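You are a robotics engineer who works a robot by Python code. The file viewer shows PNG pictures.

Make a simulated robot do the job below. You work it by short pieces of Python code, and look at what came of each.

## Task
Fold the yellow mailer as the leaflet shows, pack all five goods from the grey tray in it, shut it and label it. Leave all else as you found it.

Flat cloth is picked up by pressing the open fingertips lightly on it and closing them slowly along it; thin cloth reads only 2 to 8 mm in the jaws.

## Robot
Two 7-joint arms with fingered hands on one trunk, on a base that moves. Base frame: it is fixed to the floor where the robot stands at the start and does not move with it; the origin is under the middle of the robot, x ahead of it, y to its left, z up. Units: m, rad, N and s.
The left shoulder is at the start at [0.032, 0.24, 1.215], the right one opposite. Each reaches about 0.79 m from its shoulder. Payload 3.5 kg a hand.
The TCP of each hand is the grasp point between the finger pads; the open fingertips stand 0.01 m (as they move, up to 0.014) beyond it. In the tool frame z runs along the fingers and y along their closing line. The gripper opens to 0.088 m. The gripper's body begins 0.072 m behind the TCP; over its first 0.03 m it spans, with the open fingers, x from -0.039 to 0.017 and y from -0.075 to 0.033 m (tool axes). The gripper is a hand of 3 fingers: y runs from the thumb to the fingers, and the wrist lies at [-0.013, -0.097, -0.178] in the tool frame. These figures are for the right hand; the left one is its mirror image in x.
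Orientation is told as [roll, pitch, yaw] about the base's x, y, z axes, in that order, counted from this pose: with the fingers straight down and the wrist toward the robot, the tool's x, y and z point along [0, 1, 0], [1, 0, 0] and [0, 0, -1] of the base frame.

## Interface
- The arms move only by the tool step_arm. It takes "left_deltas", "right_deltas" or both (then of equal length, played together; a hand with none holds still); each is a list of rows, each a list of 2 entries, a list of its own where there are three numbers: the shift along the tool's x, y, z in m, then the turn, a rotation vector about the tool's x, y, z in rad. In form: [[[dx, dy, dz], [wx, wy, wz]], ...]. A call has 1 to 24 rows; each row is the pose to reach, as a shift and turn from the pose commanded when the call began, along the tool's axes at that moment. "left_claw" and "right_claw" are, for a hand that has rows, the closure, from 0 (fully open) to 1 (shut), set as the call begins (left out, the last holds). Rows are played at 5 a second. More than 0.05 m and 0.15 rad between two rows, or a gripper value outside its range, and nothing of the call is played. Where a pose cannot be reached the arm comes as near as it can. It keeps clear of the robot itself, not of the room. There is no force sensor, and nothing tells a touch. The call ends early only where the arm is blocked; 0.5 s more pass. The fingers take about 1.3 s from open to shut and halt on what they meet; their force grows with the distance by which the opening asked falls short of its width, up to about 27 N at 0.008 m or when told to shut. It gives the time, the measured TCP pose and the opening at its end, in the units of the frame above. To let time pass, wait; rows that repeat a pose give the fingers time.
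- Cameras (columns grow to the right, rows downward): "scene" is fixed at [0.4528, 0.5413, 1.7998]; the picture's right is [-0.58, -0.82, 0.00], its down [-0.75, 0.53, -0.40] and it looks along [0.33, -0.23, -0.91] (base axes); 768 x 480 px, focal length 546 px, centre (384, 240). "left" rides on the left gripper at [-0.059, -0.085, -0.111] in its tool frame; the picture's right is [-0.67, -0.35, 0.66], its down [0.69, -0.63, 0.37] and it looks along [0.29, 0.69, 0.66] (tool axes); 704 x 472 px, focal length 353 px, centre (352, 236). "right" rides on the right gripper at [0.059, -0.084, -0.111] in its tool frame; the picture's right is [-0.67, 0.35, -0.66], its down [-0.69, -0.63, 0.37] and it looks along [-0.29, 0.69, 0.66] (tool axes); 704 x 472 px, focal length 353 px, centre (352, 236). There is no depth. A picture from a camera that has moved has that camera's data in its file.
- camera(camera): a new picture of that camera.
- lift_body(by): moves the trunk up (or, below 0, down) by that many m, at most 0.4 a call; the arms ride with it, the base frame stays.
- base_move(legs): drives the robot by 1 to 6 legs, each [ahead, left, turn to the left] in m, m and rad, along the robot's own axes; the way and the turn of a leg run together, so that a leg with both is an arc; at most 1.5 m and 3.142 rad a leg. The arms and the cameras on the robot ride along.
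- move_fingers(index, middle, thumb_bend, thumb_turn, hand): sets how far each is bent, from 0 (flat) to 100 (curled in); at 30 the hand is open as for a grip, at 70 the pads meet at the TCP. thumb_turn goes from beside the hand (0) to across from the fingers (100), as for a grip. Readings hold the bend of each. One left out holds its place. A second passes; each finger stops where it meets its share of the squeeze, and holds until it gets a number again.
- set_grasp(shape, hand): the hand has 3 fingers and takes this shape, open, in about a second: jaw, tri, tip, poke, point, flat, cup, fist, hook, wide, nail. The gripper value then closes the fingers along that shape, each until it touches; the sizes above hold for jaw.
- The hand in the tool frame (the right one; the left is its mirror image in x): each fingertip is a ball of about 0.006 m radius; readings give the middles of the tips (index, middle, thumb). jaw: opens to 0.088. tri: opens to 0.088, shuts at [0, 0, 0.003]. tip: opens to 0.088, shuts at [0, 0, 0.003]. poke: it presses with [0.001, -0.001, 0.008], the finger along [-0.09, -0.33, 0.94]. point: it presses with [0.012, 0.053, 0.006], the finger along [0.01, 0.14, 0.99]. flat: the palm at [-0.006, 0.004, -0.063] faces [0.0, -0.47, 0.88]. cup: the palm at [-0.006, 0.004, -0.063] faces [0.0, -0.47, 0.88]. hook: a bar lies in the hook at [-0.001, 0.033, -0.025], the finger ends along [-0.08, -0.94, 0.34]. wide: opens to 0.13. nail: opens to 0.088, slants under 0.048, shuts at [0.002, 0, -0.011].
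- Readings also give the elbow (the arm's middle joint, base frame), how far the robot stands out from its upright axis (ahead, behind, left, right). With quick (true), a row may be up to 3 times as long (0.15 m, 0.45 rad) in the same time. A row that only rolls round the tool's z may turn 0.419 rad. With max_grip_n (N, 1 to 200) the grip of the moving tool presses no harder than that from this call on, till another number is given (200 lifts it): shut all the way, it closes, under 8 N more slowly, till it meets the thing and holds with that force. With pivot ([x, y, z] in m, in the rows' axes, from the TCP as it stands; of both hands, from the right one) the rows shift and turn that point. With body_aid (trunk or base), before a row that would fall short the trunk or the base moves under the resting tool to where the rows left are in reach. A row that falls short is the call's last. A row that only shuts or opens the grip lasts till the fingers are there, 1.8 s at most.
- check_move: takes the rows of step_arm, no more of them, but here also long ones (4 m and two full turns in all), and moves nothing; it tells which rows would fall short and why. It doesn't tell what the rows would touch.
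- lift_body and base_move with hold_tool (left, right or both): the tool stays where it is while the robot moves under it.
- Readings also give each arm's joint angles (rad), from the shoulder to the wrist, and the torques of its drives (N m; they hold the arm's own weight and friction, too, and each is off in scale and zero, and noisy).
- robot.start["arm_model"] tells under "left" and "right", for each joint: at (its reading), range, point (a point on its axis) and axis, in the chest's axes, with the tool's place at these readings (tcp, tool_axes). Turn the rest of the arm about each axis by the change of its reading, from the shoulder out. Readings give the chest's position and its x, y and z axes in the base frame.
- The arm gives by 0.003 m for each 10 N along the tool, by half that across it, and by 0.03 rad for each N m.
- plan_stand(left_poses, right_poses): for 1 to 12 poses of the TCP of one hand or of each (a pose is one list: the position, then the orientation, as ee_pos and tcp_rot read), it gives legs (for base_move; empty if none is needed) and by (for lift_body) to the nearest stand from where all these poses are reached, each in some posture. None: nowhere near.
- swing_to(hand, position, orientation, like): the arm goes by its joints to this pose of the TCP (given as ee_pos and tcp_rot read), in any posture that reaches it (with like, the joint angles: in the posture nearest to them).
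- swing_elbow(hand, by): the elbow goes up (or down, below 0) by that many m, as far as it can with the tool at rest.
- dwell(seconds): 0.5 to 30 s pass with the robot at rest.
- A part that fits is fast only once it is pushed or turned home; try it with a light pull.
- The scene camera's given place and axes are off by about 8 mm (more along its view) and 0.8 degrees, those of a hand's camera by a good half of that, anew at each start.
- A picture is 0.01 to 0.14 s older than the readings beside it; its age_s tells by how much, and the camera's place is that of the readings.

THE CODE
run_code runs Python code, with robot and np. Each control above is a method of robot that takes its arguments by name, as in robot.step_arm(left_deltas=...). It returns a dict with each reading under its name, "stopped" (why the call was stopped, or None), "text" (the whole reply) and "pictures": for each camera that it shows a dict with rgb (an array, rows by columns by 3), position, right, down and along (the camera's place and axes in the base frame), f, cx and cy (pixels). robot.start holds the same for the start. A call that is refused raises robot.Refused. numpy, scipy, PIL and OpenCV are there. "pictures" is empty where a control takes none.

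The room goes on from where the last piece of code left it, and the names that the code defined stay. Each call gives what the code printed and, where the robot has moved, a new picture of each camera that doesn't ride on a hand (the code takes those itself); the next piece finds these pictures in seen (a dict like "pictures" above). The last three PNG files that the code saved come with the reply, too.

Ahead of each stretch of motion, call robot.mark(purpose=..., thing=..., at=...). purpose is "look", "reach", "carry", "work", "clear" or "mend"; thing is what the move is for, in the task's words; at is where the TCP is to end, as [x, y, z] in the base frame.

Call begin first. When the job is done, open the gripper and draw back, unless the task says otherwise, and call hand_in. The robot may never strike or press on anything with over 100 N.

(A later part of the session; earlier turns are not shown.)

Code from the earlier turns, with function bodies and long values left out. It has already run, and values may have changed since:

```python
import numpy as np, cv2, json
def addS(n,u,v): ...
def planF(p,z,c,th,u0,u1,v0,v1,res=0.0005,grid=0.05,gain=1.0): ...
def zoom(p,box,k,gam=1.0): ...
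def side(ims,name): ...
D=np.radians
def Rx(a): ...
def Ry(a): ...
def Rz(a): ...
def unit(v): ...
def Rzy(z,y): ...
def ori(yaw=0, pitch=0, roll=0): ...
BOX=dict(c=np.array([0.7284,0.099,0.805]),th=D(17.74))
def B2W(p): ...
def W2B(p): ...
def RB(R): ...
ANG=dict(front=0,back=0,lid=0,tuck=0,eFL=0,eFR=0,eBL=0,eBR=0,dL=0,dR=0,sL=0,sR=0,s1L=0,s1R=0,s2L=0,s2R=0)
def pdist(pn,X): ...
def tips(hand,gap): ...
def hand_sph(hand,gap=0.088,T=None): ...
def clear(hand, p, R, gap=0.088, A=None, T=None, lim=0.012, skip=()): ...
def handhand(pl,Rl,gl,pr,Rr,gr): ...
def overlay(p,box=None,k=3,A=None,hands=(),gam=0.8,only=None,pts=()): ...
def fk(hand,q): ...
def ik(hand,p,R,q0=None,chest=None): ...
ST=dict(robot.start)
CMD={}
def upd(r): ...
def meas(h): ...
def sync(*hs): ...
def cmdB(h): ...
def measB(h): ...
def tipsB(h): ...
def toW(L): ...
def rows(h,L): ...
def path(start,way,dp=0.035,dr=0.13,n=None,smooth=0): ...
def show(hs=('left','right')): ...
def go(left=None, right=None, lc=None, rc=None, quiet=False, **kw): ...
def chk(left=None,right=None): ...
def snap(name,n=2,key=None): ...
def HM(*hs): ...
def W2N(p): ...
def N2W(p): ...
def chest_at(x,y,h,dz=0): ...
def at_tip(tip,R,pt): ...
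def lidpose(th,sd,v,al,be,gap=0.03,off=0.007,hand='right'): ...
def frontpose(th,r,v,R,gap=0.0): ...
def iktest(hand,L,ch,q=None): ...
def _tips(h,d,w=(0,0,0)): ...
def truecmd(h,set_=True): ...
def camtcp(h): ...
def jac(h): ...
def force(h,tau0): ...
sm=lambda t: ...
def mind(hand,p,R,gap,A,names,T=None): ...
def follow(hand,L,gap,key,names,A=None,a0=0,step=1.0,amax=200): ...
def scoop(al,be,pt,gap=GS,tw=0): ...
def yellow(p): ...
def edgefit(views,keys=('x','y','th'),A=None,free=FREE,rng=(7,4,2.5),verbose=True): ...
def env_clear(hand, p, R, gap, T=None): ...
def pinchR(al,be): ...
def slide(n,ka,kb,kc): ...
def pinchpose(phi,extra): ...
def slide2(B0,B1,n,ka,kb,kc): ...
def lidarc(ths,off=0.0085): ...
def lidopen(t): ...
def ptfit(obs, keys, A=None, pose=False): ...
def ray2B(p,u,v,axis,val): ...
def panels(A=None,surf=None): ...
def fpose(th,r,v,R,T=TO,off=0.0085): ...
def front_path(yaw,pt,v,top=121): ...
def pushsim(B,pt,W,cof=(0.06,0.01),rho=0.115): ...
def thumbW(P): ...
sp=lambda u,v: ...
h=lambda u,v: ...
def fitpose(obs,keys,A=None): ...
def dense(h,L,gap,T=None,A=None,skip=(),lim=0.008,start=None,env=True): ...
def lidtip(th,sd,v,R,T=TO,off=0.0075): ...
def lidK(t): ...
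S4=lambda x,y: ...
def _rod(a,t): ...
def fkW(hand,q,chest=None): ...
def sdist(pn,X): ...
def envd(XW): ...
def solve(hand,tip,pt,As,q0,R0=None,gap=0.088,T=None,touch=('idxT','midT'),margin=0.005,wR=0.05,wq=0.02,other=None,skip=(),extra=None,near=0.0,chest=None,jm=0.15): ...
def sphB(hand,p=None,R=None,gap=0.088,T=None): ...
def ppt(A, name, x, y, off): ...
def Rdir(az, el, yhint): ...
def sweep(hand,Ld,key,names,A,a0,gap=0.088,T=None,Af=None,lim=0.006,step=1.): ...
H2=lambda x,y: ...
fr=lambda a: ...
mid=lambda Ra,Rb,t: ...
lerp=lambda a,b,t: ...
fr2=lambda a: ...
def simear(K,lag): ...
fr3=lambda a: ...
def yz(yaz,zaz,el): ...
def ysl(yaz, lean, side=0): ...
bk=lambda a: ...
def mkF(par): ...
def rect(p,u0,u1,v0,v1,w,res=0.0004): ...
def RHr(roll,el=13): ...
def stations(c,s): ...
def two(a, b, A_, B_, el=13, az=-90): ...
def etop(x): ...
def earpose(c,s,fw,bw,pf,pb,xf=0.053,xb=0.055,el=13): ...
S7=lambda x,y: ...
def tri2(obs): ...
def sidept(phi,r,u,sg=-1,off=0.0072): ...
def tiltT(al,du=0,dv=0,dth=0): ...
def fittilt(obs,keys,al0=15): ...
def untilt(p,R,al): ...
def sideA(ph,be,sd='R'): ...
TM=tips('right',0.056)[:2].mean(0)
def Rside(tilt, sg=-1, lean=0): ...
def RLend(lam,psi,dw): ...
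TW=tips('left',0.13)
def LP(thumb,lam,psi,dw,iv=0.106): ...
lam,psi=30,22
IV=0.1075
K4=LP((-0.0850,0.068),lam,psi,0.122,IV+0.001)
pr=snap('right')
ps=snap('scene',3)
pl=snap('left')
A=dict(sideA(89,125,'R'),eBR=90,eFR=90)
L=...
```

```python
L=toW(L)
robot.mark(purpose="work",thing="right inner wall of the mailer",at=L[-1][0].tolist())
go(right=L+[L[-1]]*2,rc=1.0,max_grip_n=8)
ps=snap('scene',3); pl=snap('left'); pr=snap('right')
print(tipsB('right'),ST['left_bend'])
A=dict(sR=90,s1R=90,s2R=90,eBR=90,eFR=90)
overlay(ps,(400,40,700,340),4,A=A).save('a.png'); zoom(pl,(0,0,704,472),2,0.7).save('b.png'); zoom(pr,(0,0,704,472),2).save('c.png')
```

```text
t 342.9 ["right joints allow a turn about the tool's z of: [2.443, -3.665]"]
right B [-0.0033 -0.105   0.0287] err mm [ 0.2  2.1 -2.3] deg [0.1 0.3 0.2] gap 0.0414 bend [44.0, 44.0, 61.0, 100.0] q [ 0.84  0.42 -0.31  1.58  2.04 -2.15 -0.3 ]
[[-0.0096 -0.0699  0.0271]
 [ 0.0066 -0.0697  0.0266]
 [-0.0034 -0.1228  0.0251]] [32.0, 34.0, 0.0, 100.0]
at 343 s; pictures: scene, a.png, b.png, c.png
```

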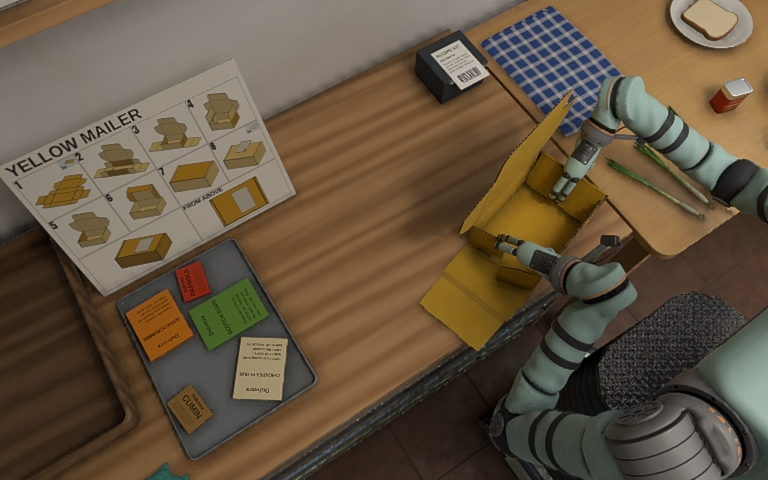

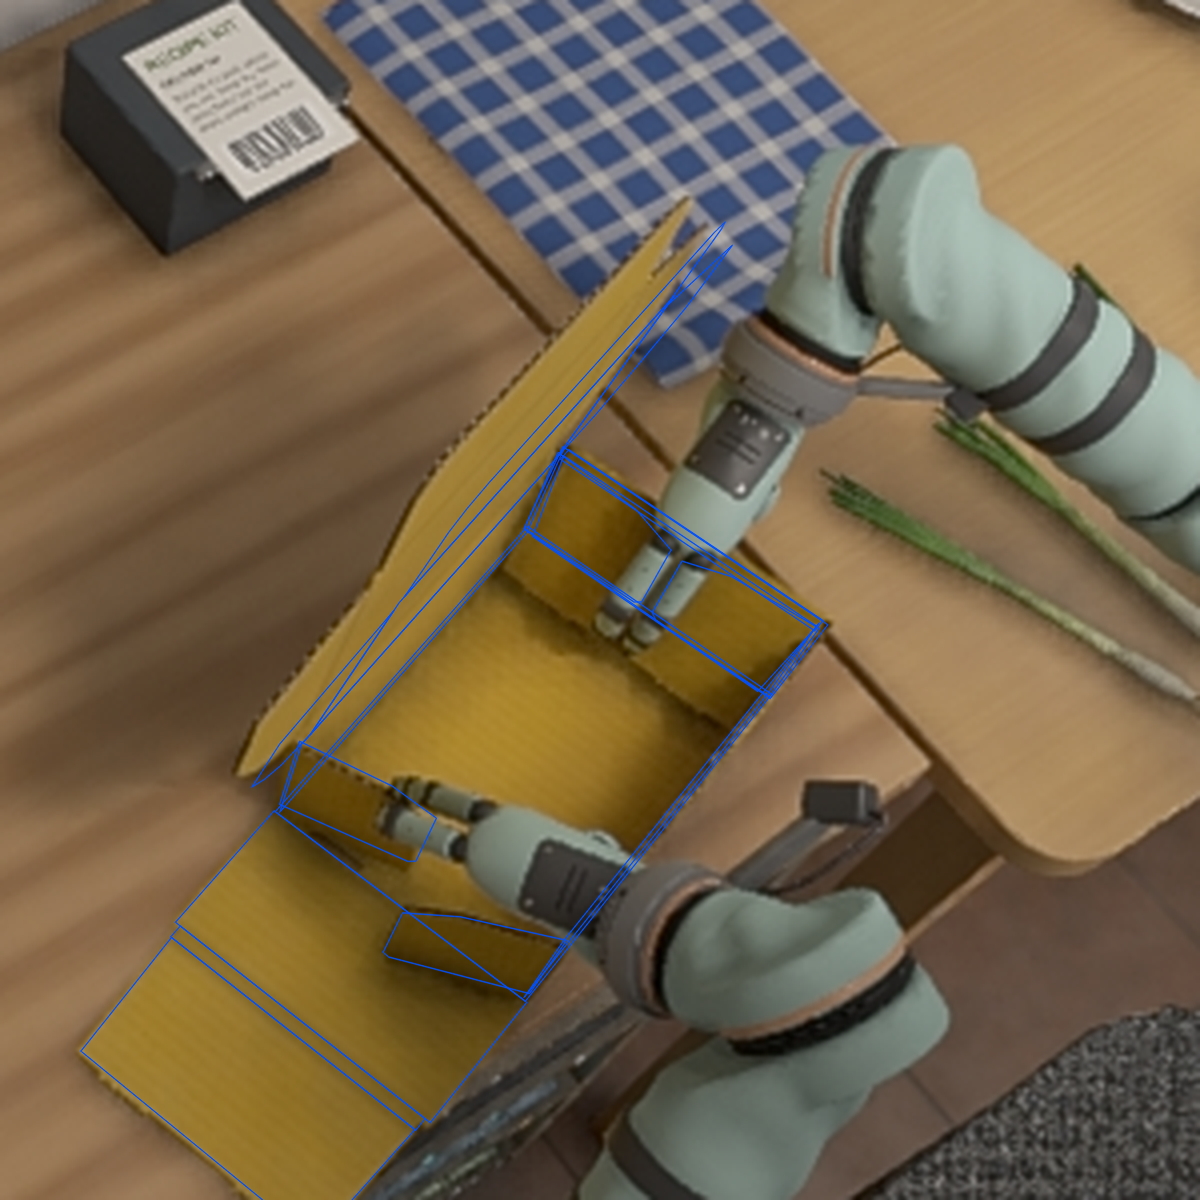

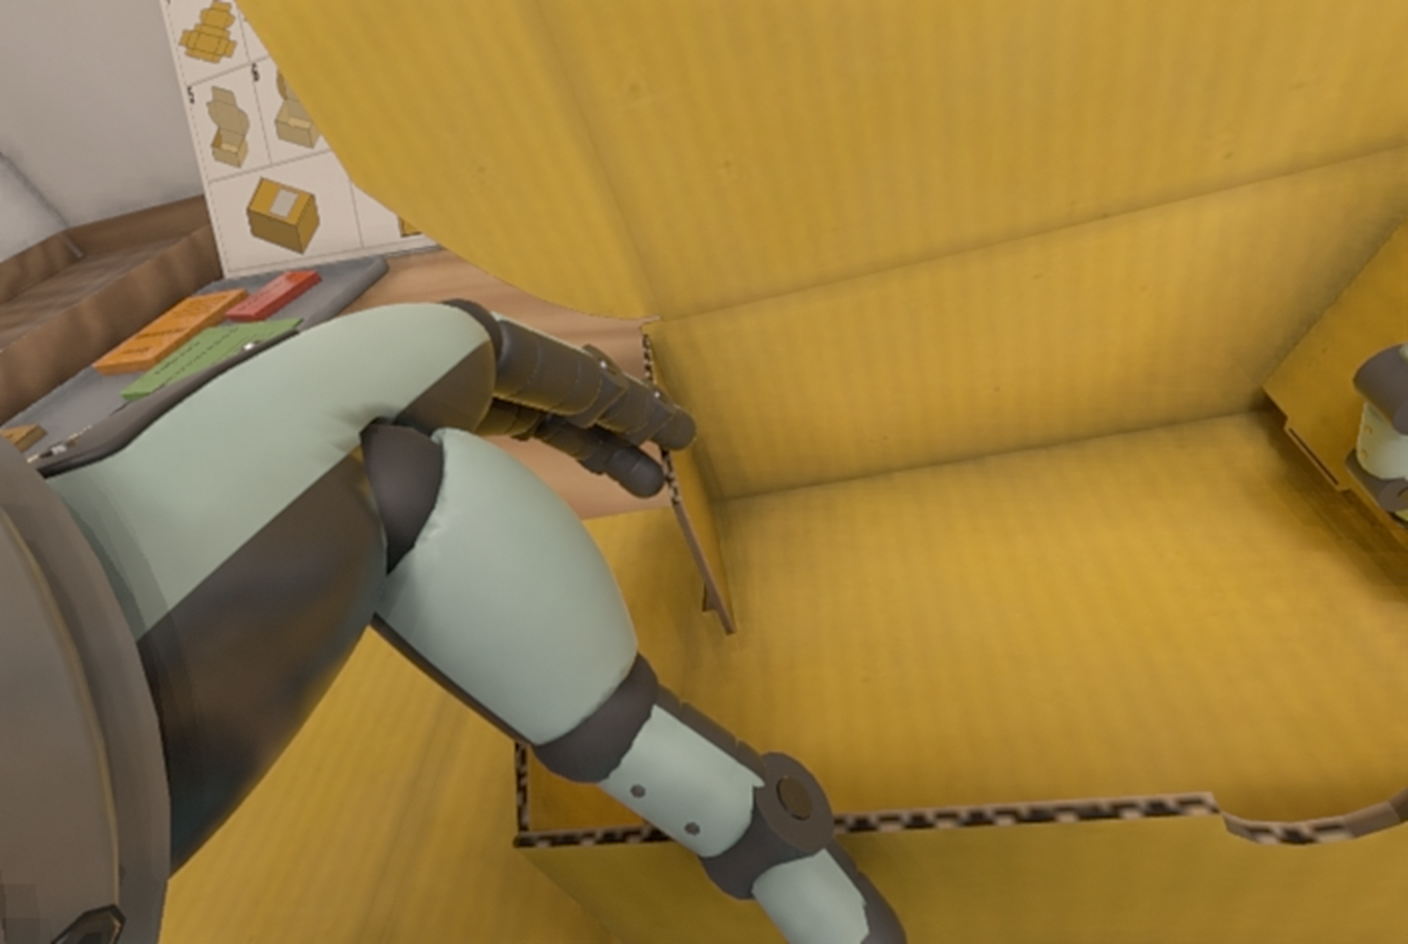

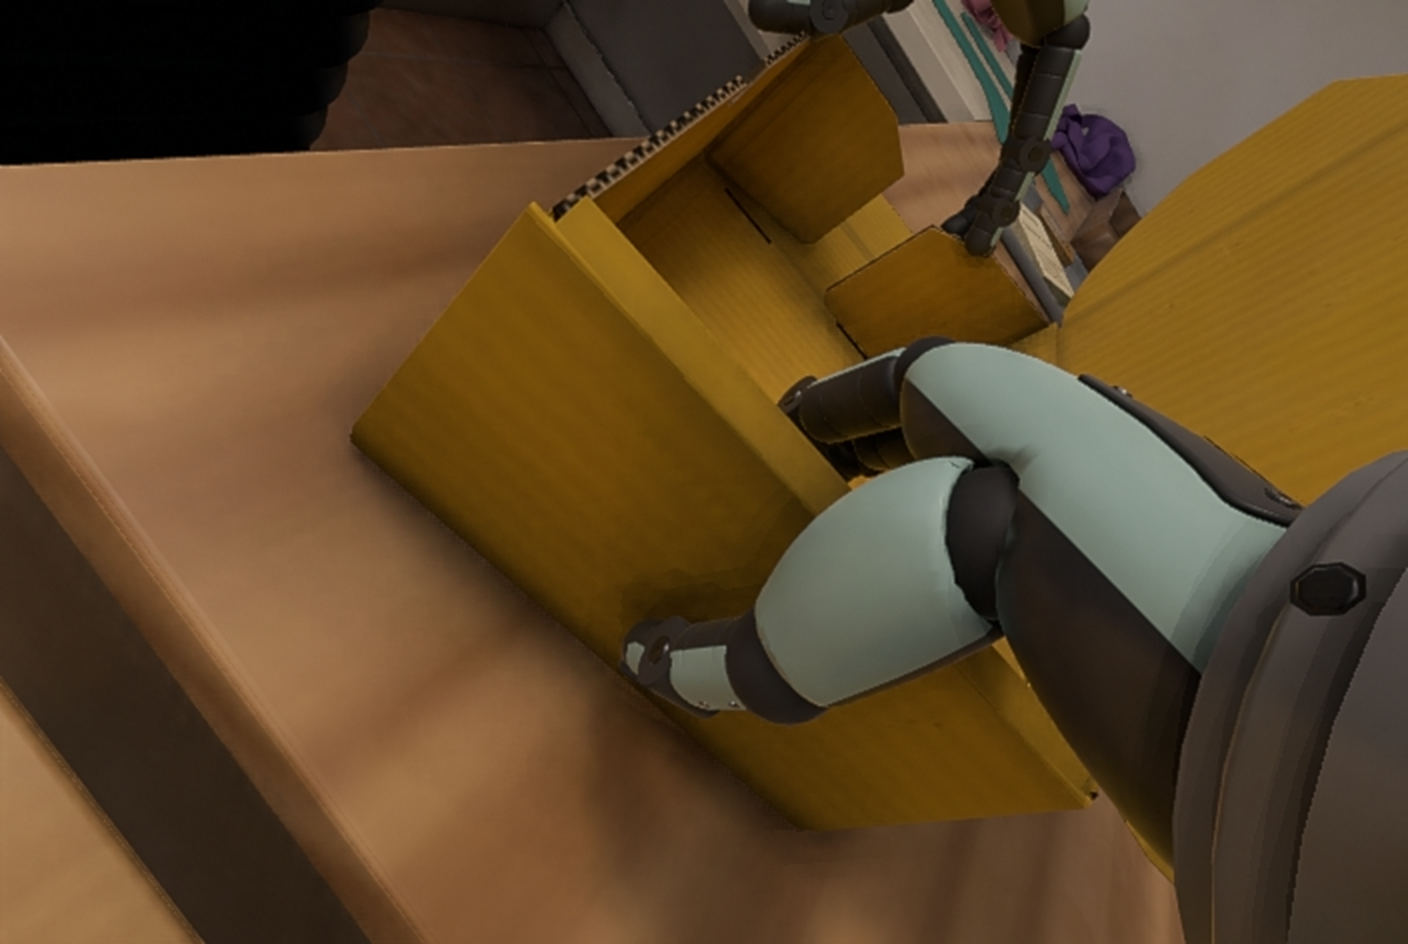

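```python
r=upd(robot.dwell(seconds=0.5)); show(); print(tipsB('right'))
ps=snap('scene',3); pl=snap('left'); pr=snap('right')
overlay(ps,(400,40,700,340),4,A=A).save('a.png'); zoom(pl,(0,0,704,472),2,0.7).save('b.png'); zoom(pr,(0,0,704,472),2).save('c.png')
```

```text
left B [-0.0194  0.0833  0.0681] err mm [-0.2  1.8  1.8] deg [-0.3  0.4 -0. ] gap 0.1058 bend [32.0, 34.0, 0.0, 100.0] q [ 0.44  0.29 -0.7   2.43  0.53 -2.41  2.39]
right B [-0.0033 -0.1052  0.0285] err mm [ 0.2  1.9 -2.5] deg [0.1 0.3 0.2] gap 0.0361 bend [45.0, 44.0, 65.0, 100.0] q [ 0.84  0.42 -0.31  1.58  2.04 -2.15 -0.3 ]
[[-0.0084 -0.0721  0.0268]
 [ 0.0074 -0.0706  0.0273]
 [-0.0036 -0.1169  0.0262]]
at 346 s; pictures: scene, a.png, b.png, c.png
```

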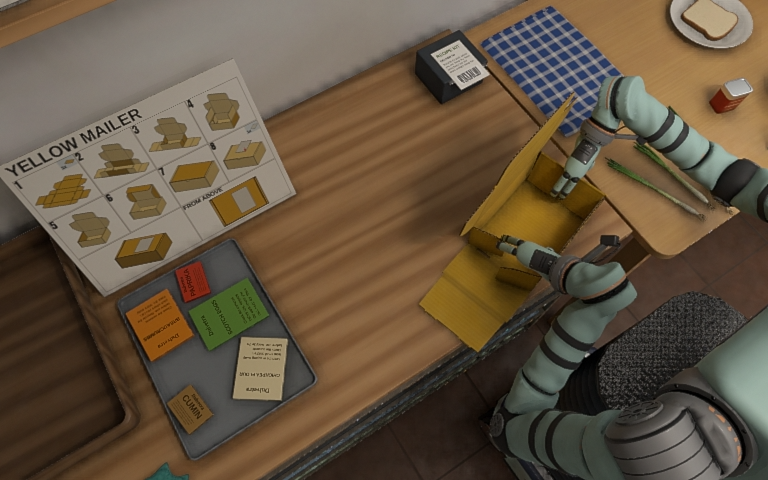

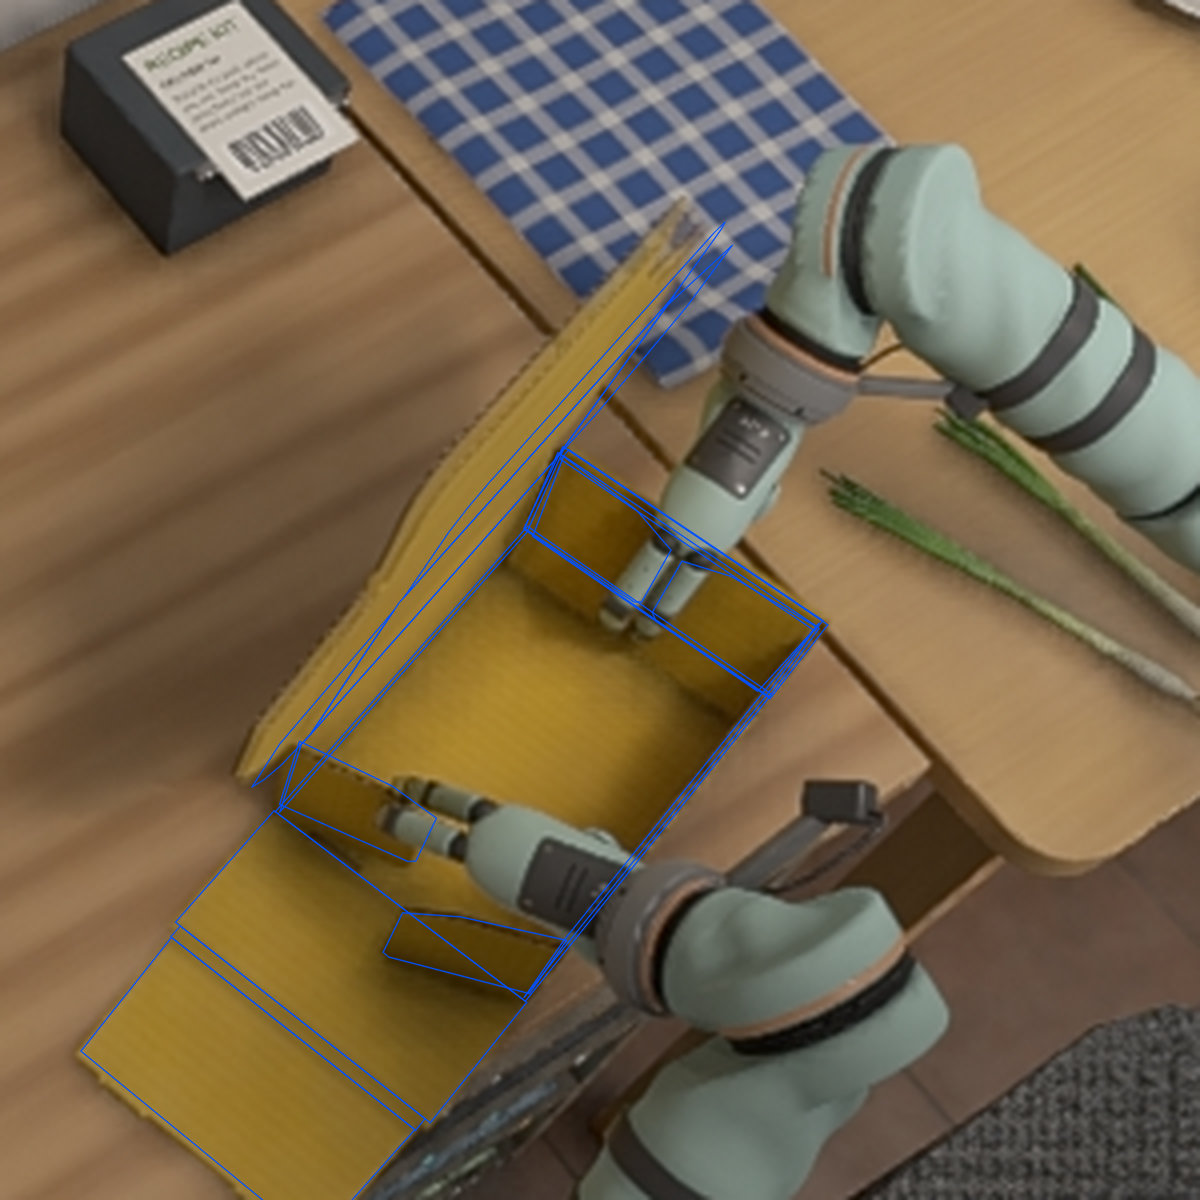

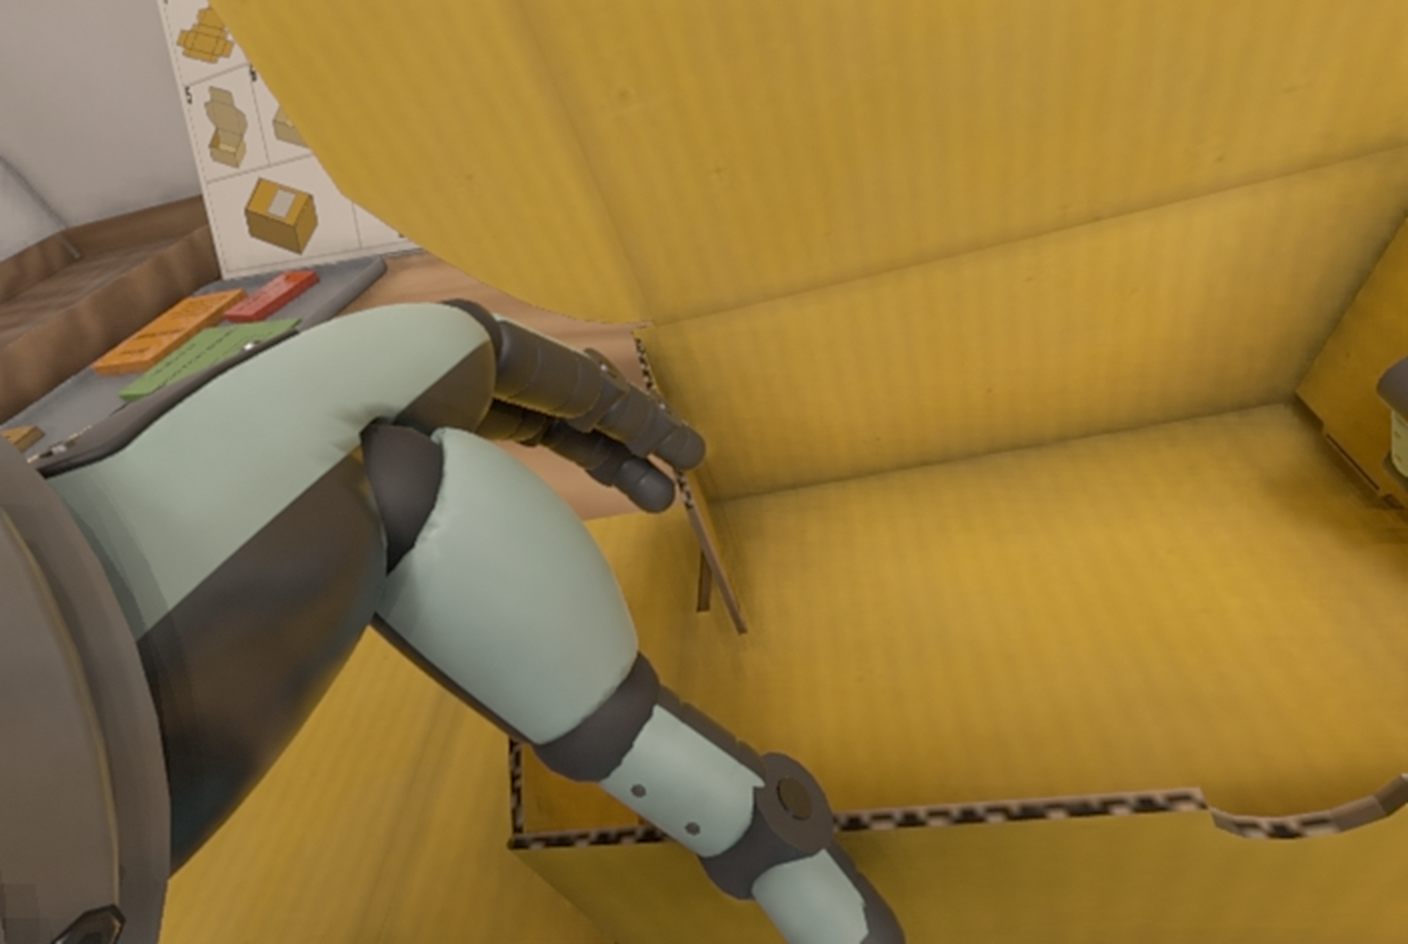

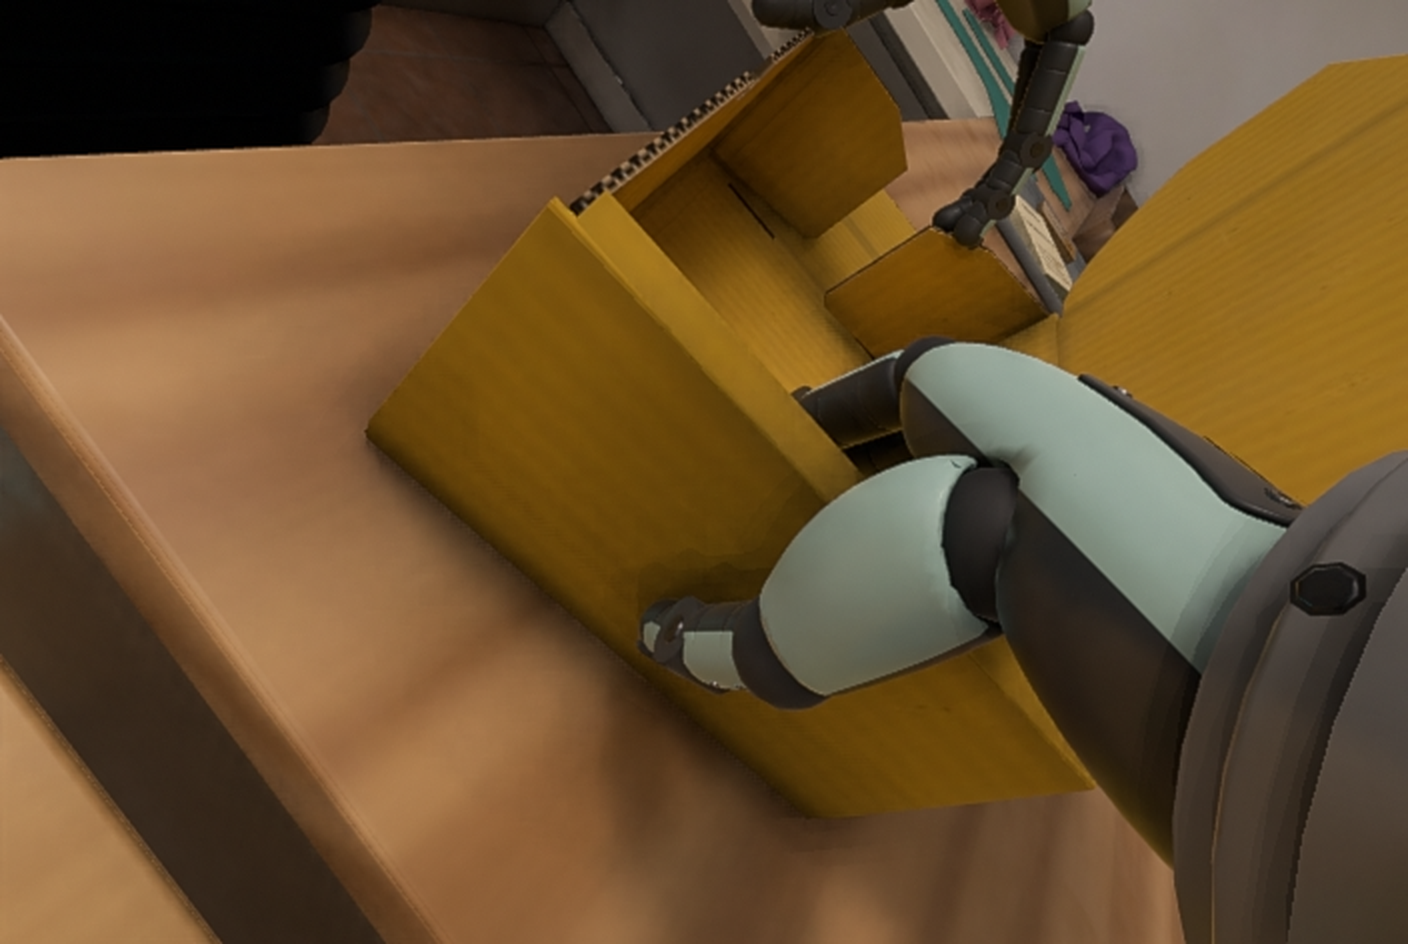

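```python
go(right=[CMD['right']],rc=1.0,max_grip_n=18)
print(tipsB('right'))
ps=snap('scene',3); pl=snap('left'); pr=snap('right')
overlay(ps,(400,40,700,340),4,A=A).save('a.png'); zoom(pl,(0,0,704,472),2,0.7).save('b.png'); zoom(pr,(0,0,704,472),2).save('c.png')
```

```text
t 346.3 ["right joints allow a turn about the tool's z of: [2.443, -3.665]"]
right B [-0.0019 -0.1101  0.0273] err mm [ 2.7 -2.6 -3.7] deg [-0.   0.2  0. ] gap 0.0192 bend [60.0, 59.0, 74.0, 100.0] q [ 0.84  0.42 -0.31  1.57  2.04 -2.15 -0.3 ]
[[-0.007  -0.0925  0.0253]
 [ 0.0068 -0.0898  0.0268]
 [-0.0011 -0.1098  0.0277]]
at 347 s; pictures: scene, a.png, b.png, c.png
```

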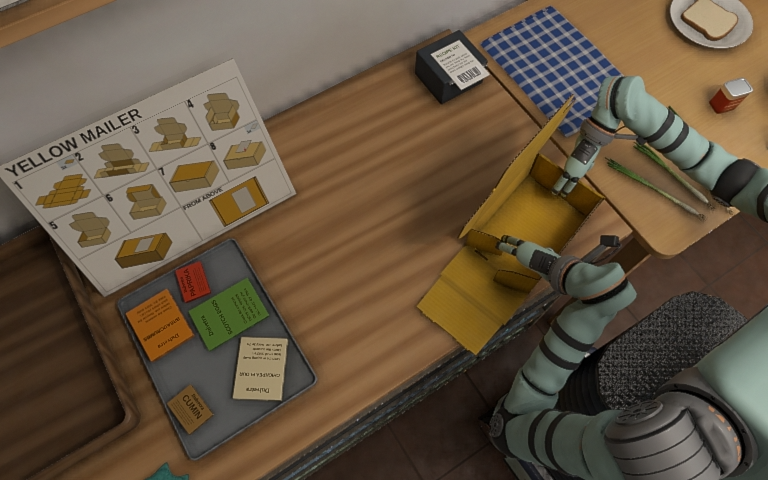

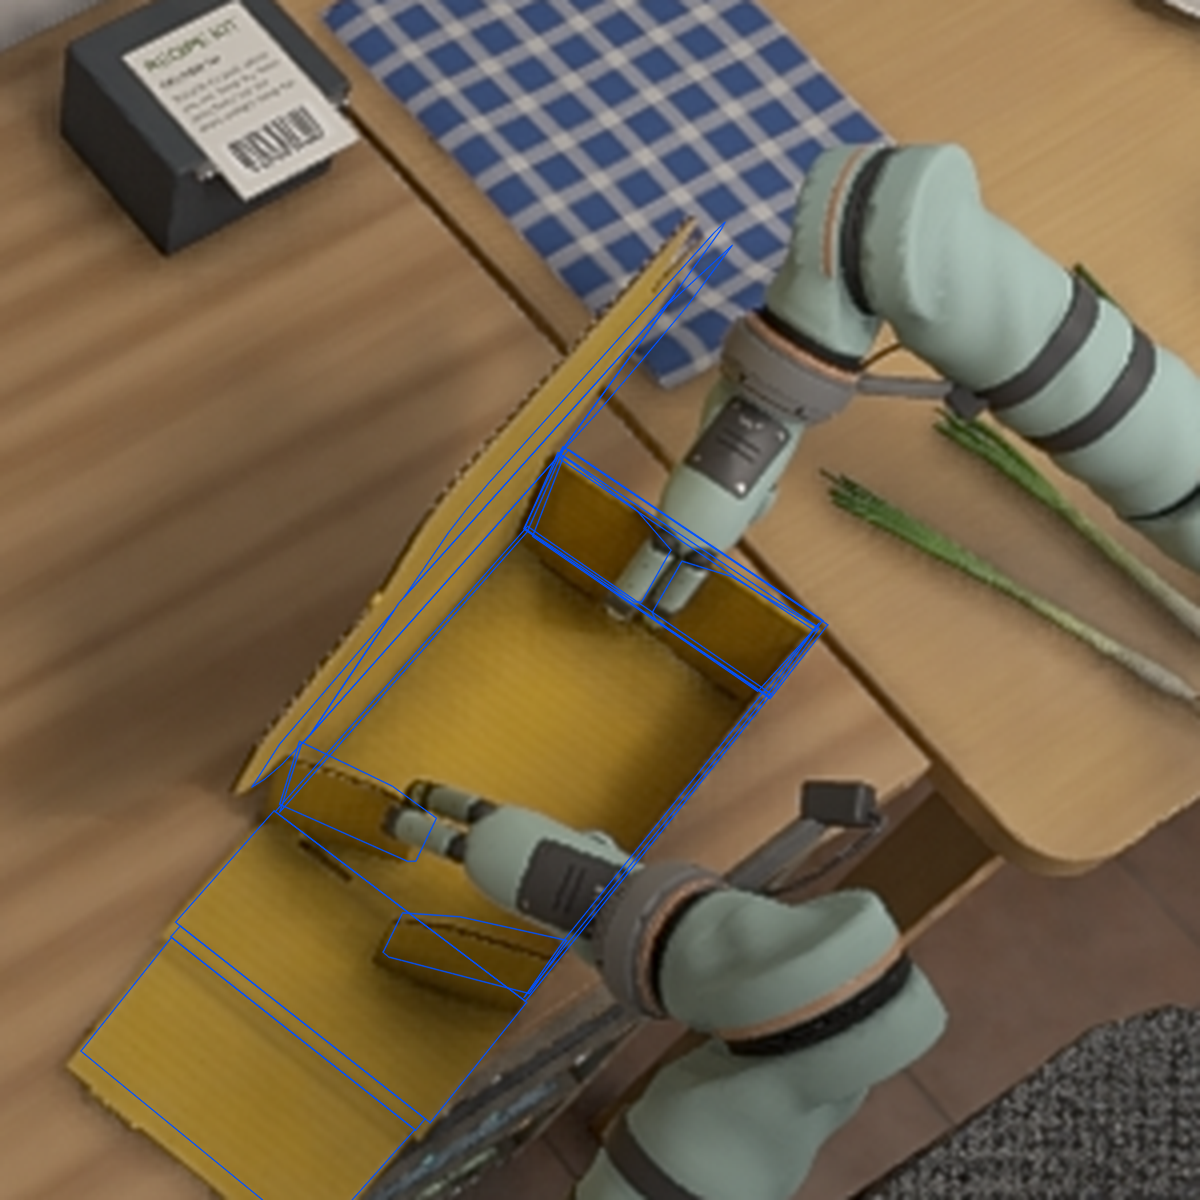

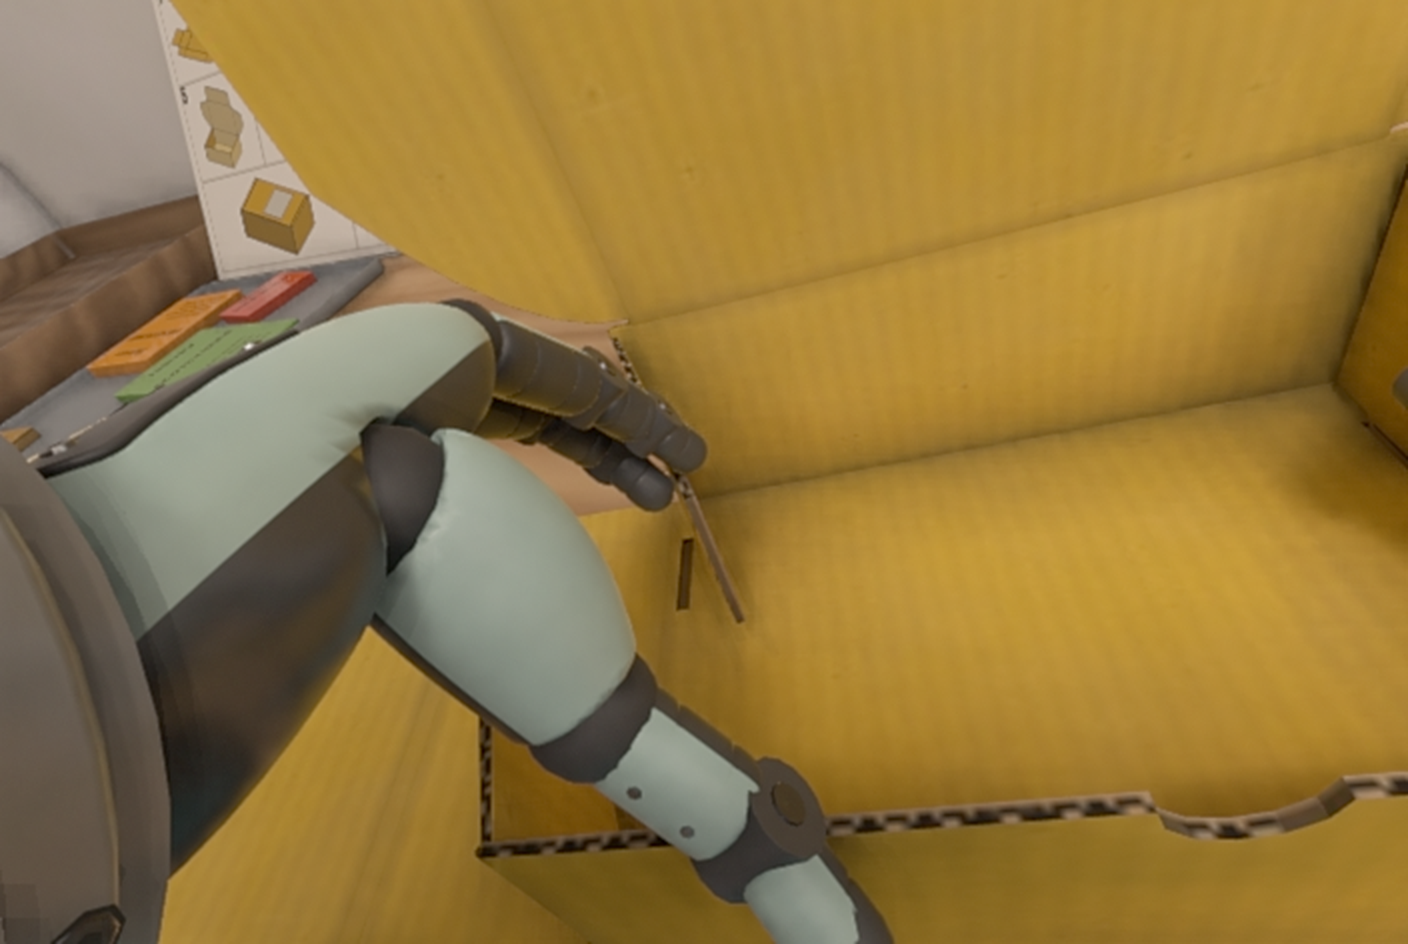

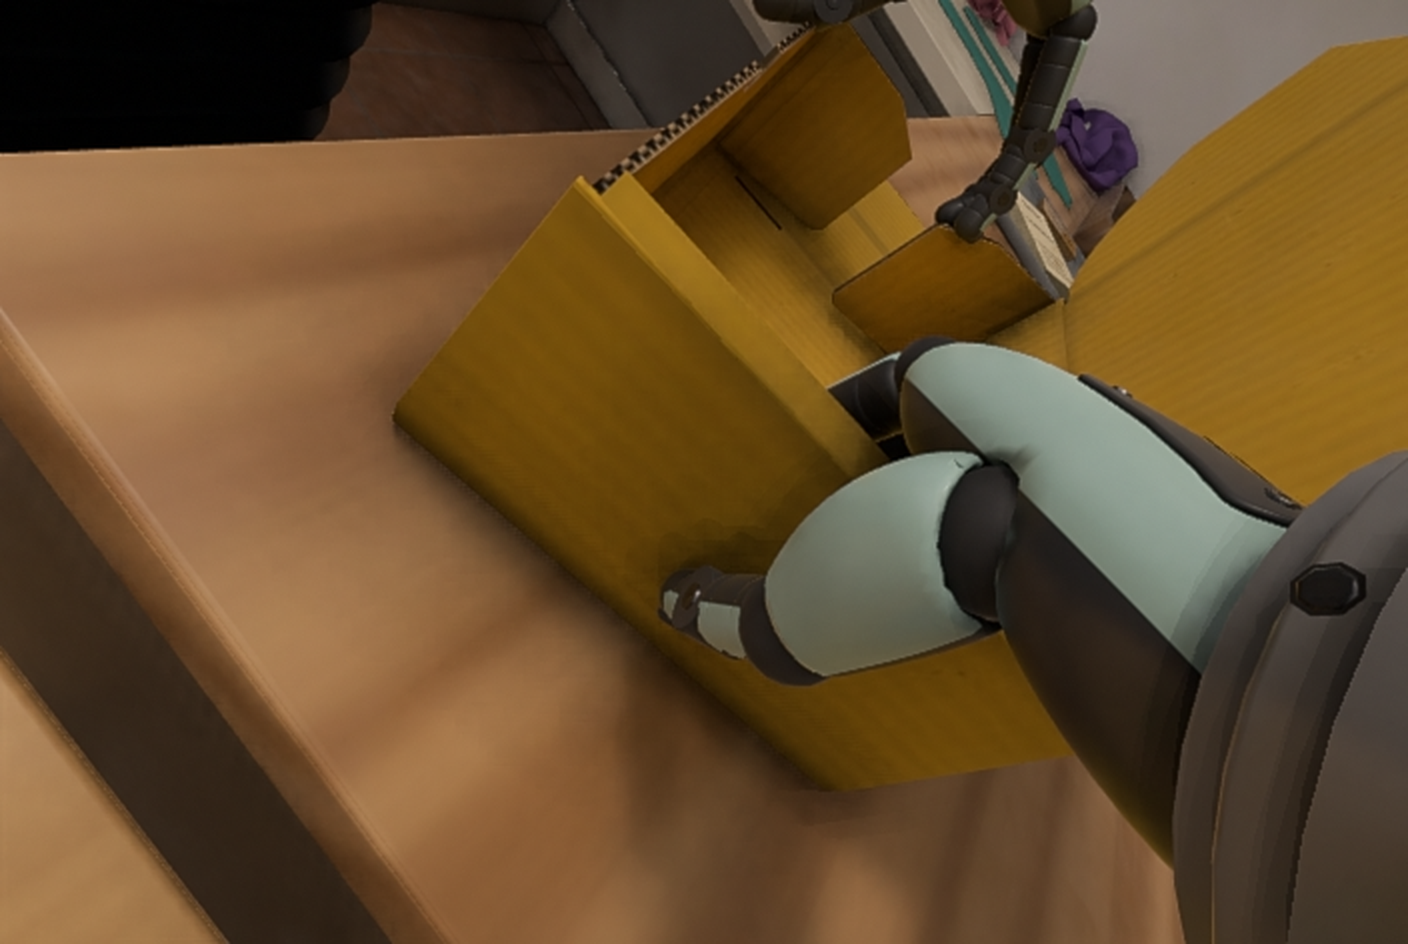

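```python
BOX['c']=B2W([0,0.009,0]); ANG.update(sR=90,s1R=90,s2R=90,eBR=90,eFR=90,back=88,eBL=112)
zoom(snap('left',3),(600,100,704,280),6,0.55).save('a.png')
p0,R0=CMD['right']; L=[(p0+[0,0,-d],R0) for d in (0.004,0.008,0.010)]
robot.mark(purpose="work",thing="right inner wall of the mailer",at=L[-1][0].tolist())
go(right=L); print(tipsB('right'))
pl=snap('left',3); pr=snap('right')
zoom(pl,(600,100,704,280),6,0.55).save('b.png'); zoom(pr,(0,0,704,472),2).save('c.png')
```

```text
t 347.5 ["right joints allow a turn about the tool's z of: [2.269, -3.665]"]
right B [-0.0031 -0.1173  0.0258] err mm [ 1.2 -1.1  4.8] deg [ 0.2 -0.1 -0.1] gap 0.0122 bend [60.0, 60.0, 71.0, 100.0] q [ 0.83  0.42 -0.31  1.57  2.02 -2.14 -0.32]
[[-0.0066 -0.0986  0.0253]
 [ 0.0061 -0.0995  0.0241]
 [-0.0013 -0.1157  0.0244]]
at 348 s; pictures: scene, a.png, b.png, c.png
```

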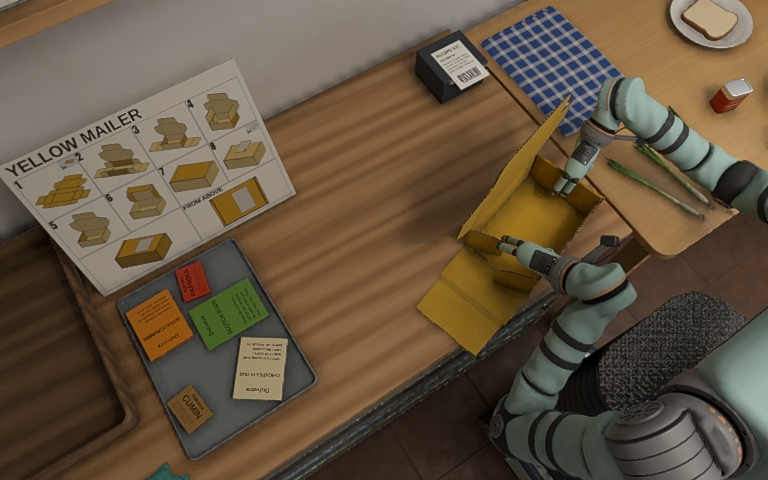

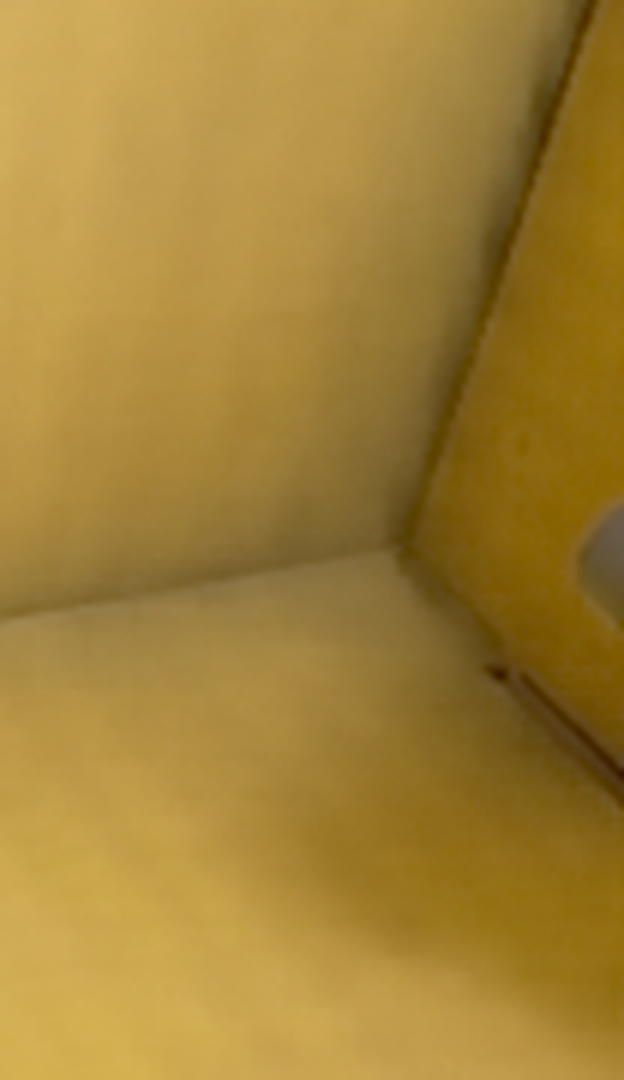

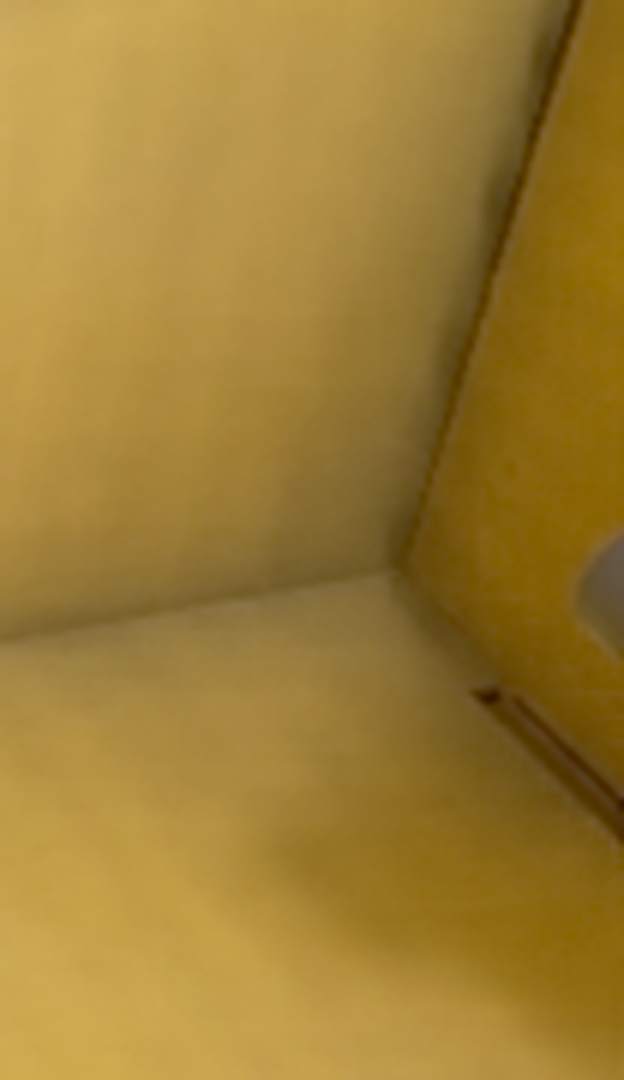

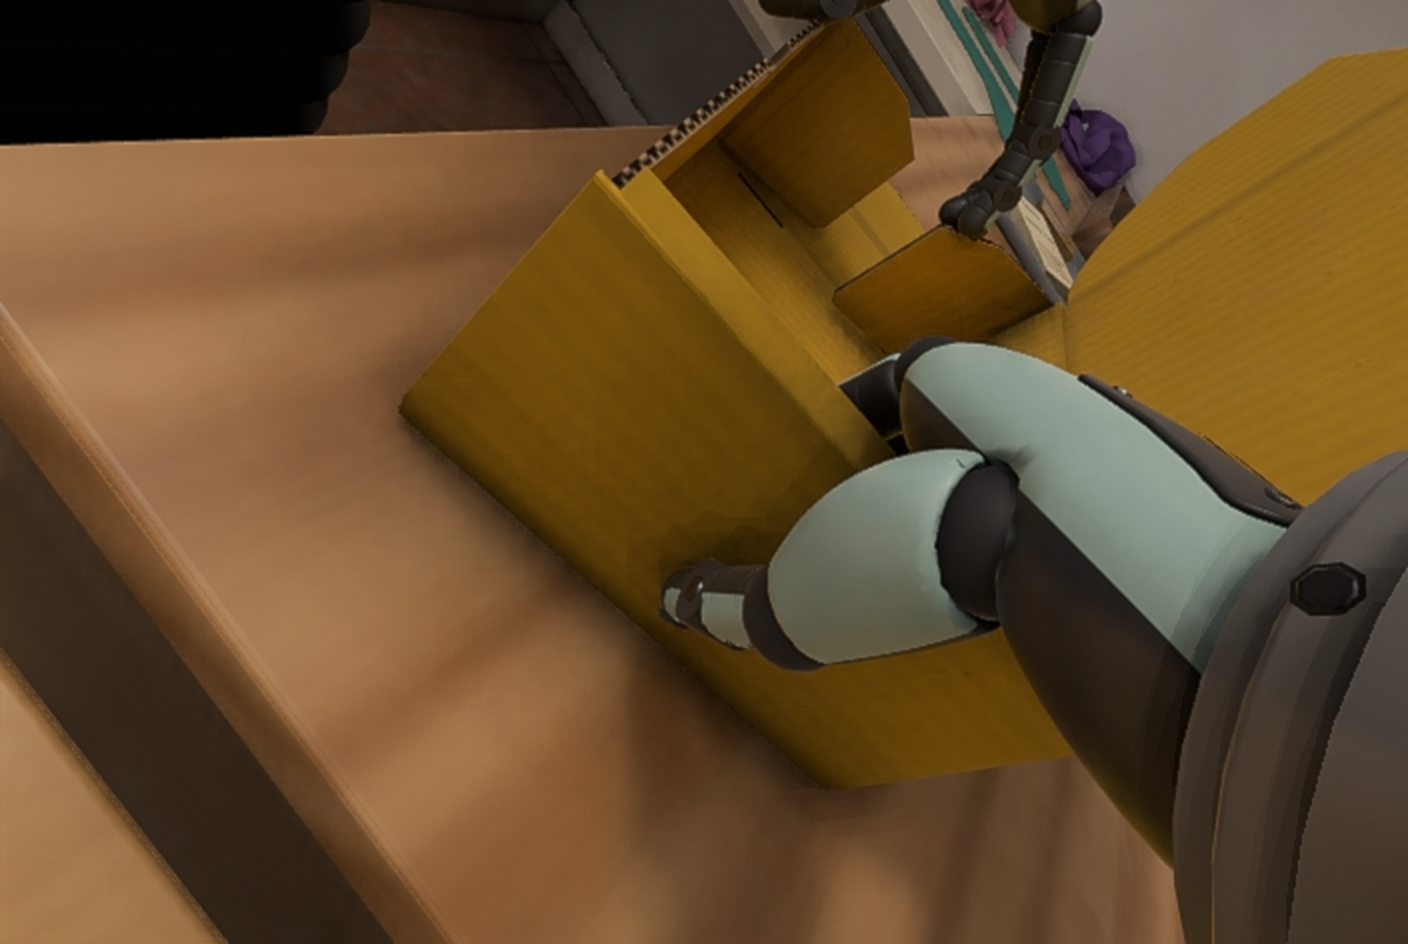

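```python
p0,R0=CMD['right']; dv=Rz(BOX['th'])@[0,1,0]
L=[(p0+[0,0,-d]+dv*e,R0) for d,e in ((0.002,0),(0.005,0),(0.008,0),(0.008,0))]
go(right=L,rc=1.0,max_grip_n=7); print(tipsB('right'))
pl=snap('left',3); pr=snap('right')
zoom(pl,(600,100,704,280),6,0.55).save('b.png'); zoom(pr,(0,0,704,472),2).save('c.png')
```

```text
t 348.5 ["right joints allow a turn about the tool's z of: [2.269, -3.665]"]
right B [-0.004  -0.1173  0.0169] err mm [ 0.3 -1.3  3.9] deg [ 0.3  0.  -0.1] gap 0.0134 bend [60.0, 59.0, 72.0, 100.0] q [ 0.82  0.4  -0.31  1.56  2.01 -2.13 -0.34]
[[-0.0075 -0.0986  0.0164]
 [ 0.0052 -0.0971  0.0156]
 [-0.0032 -0.116   0.0158]]
at 349 s; pictures: scene, b.png, c.png
```

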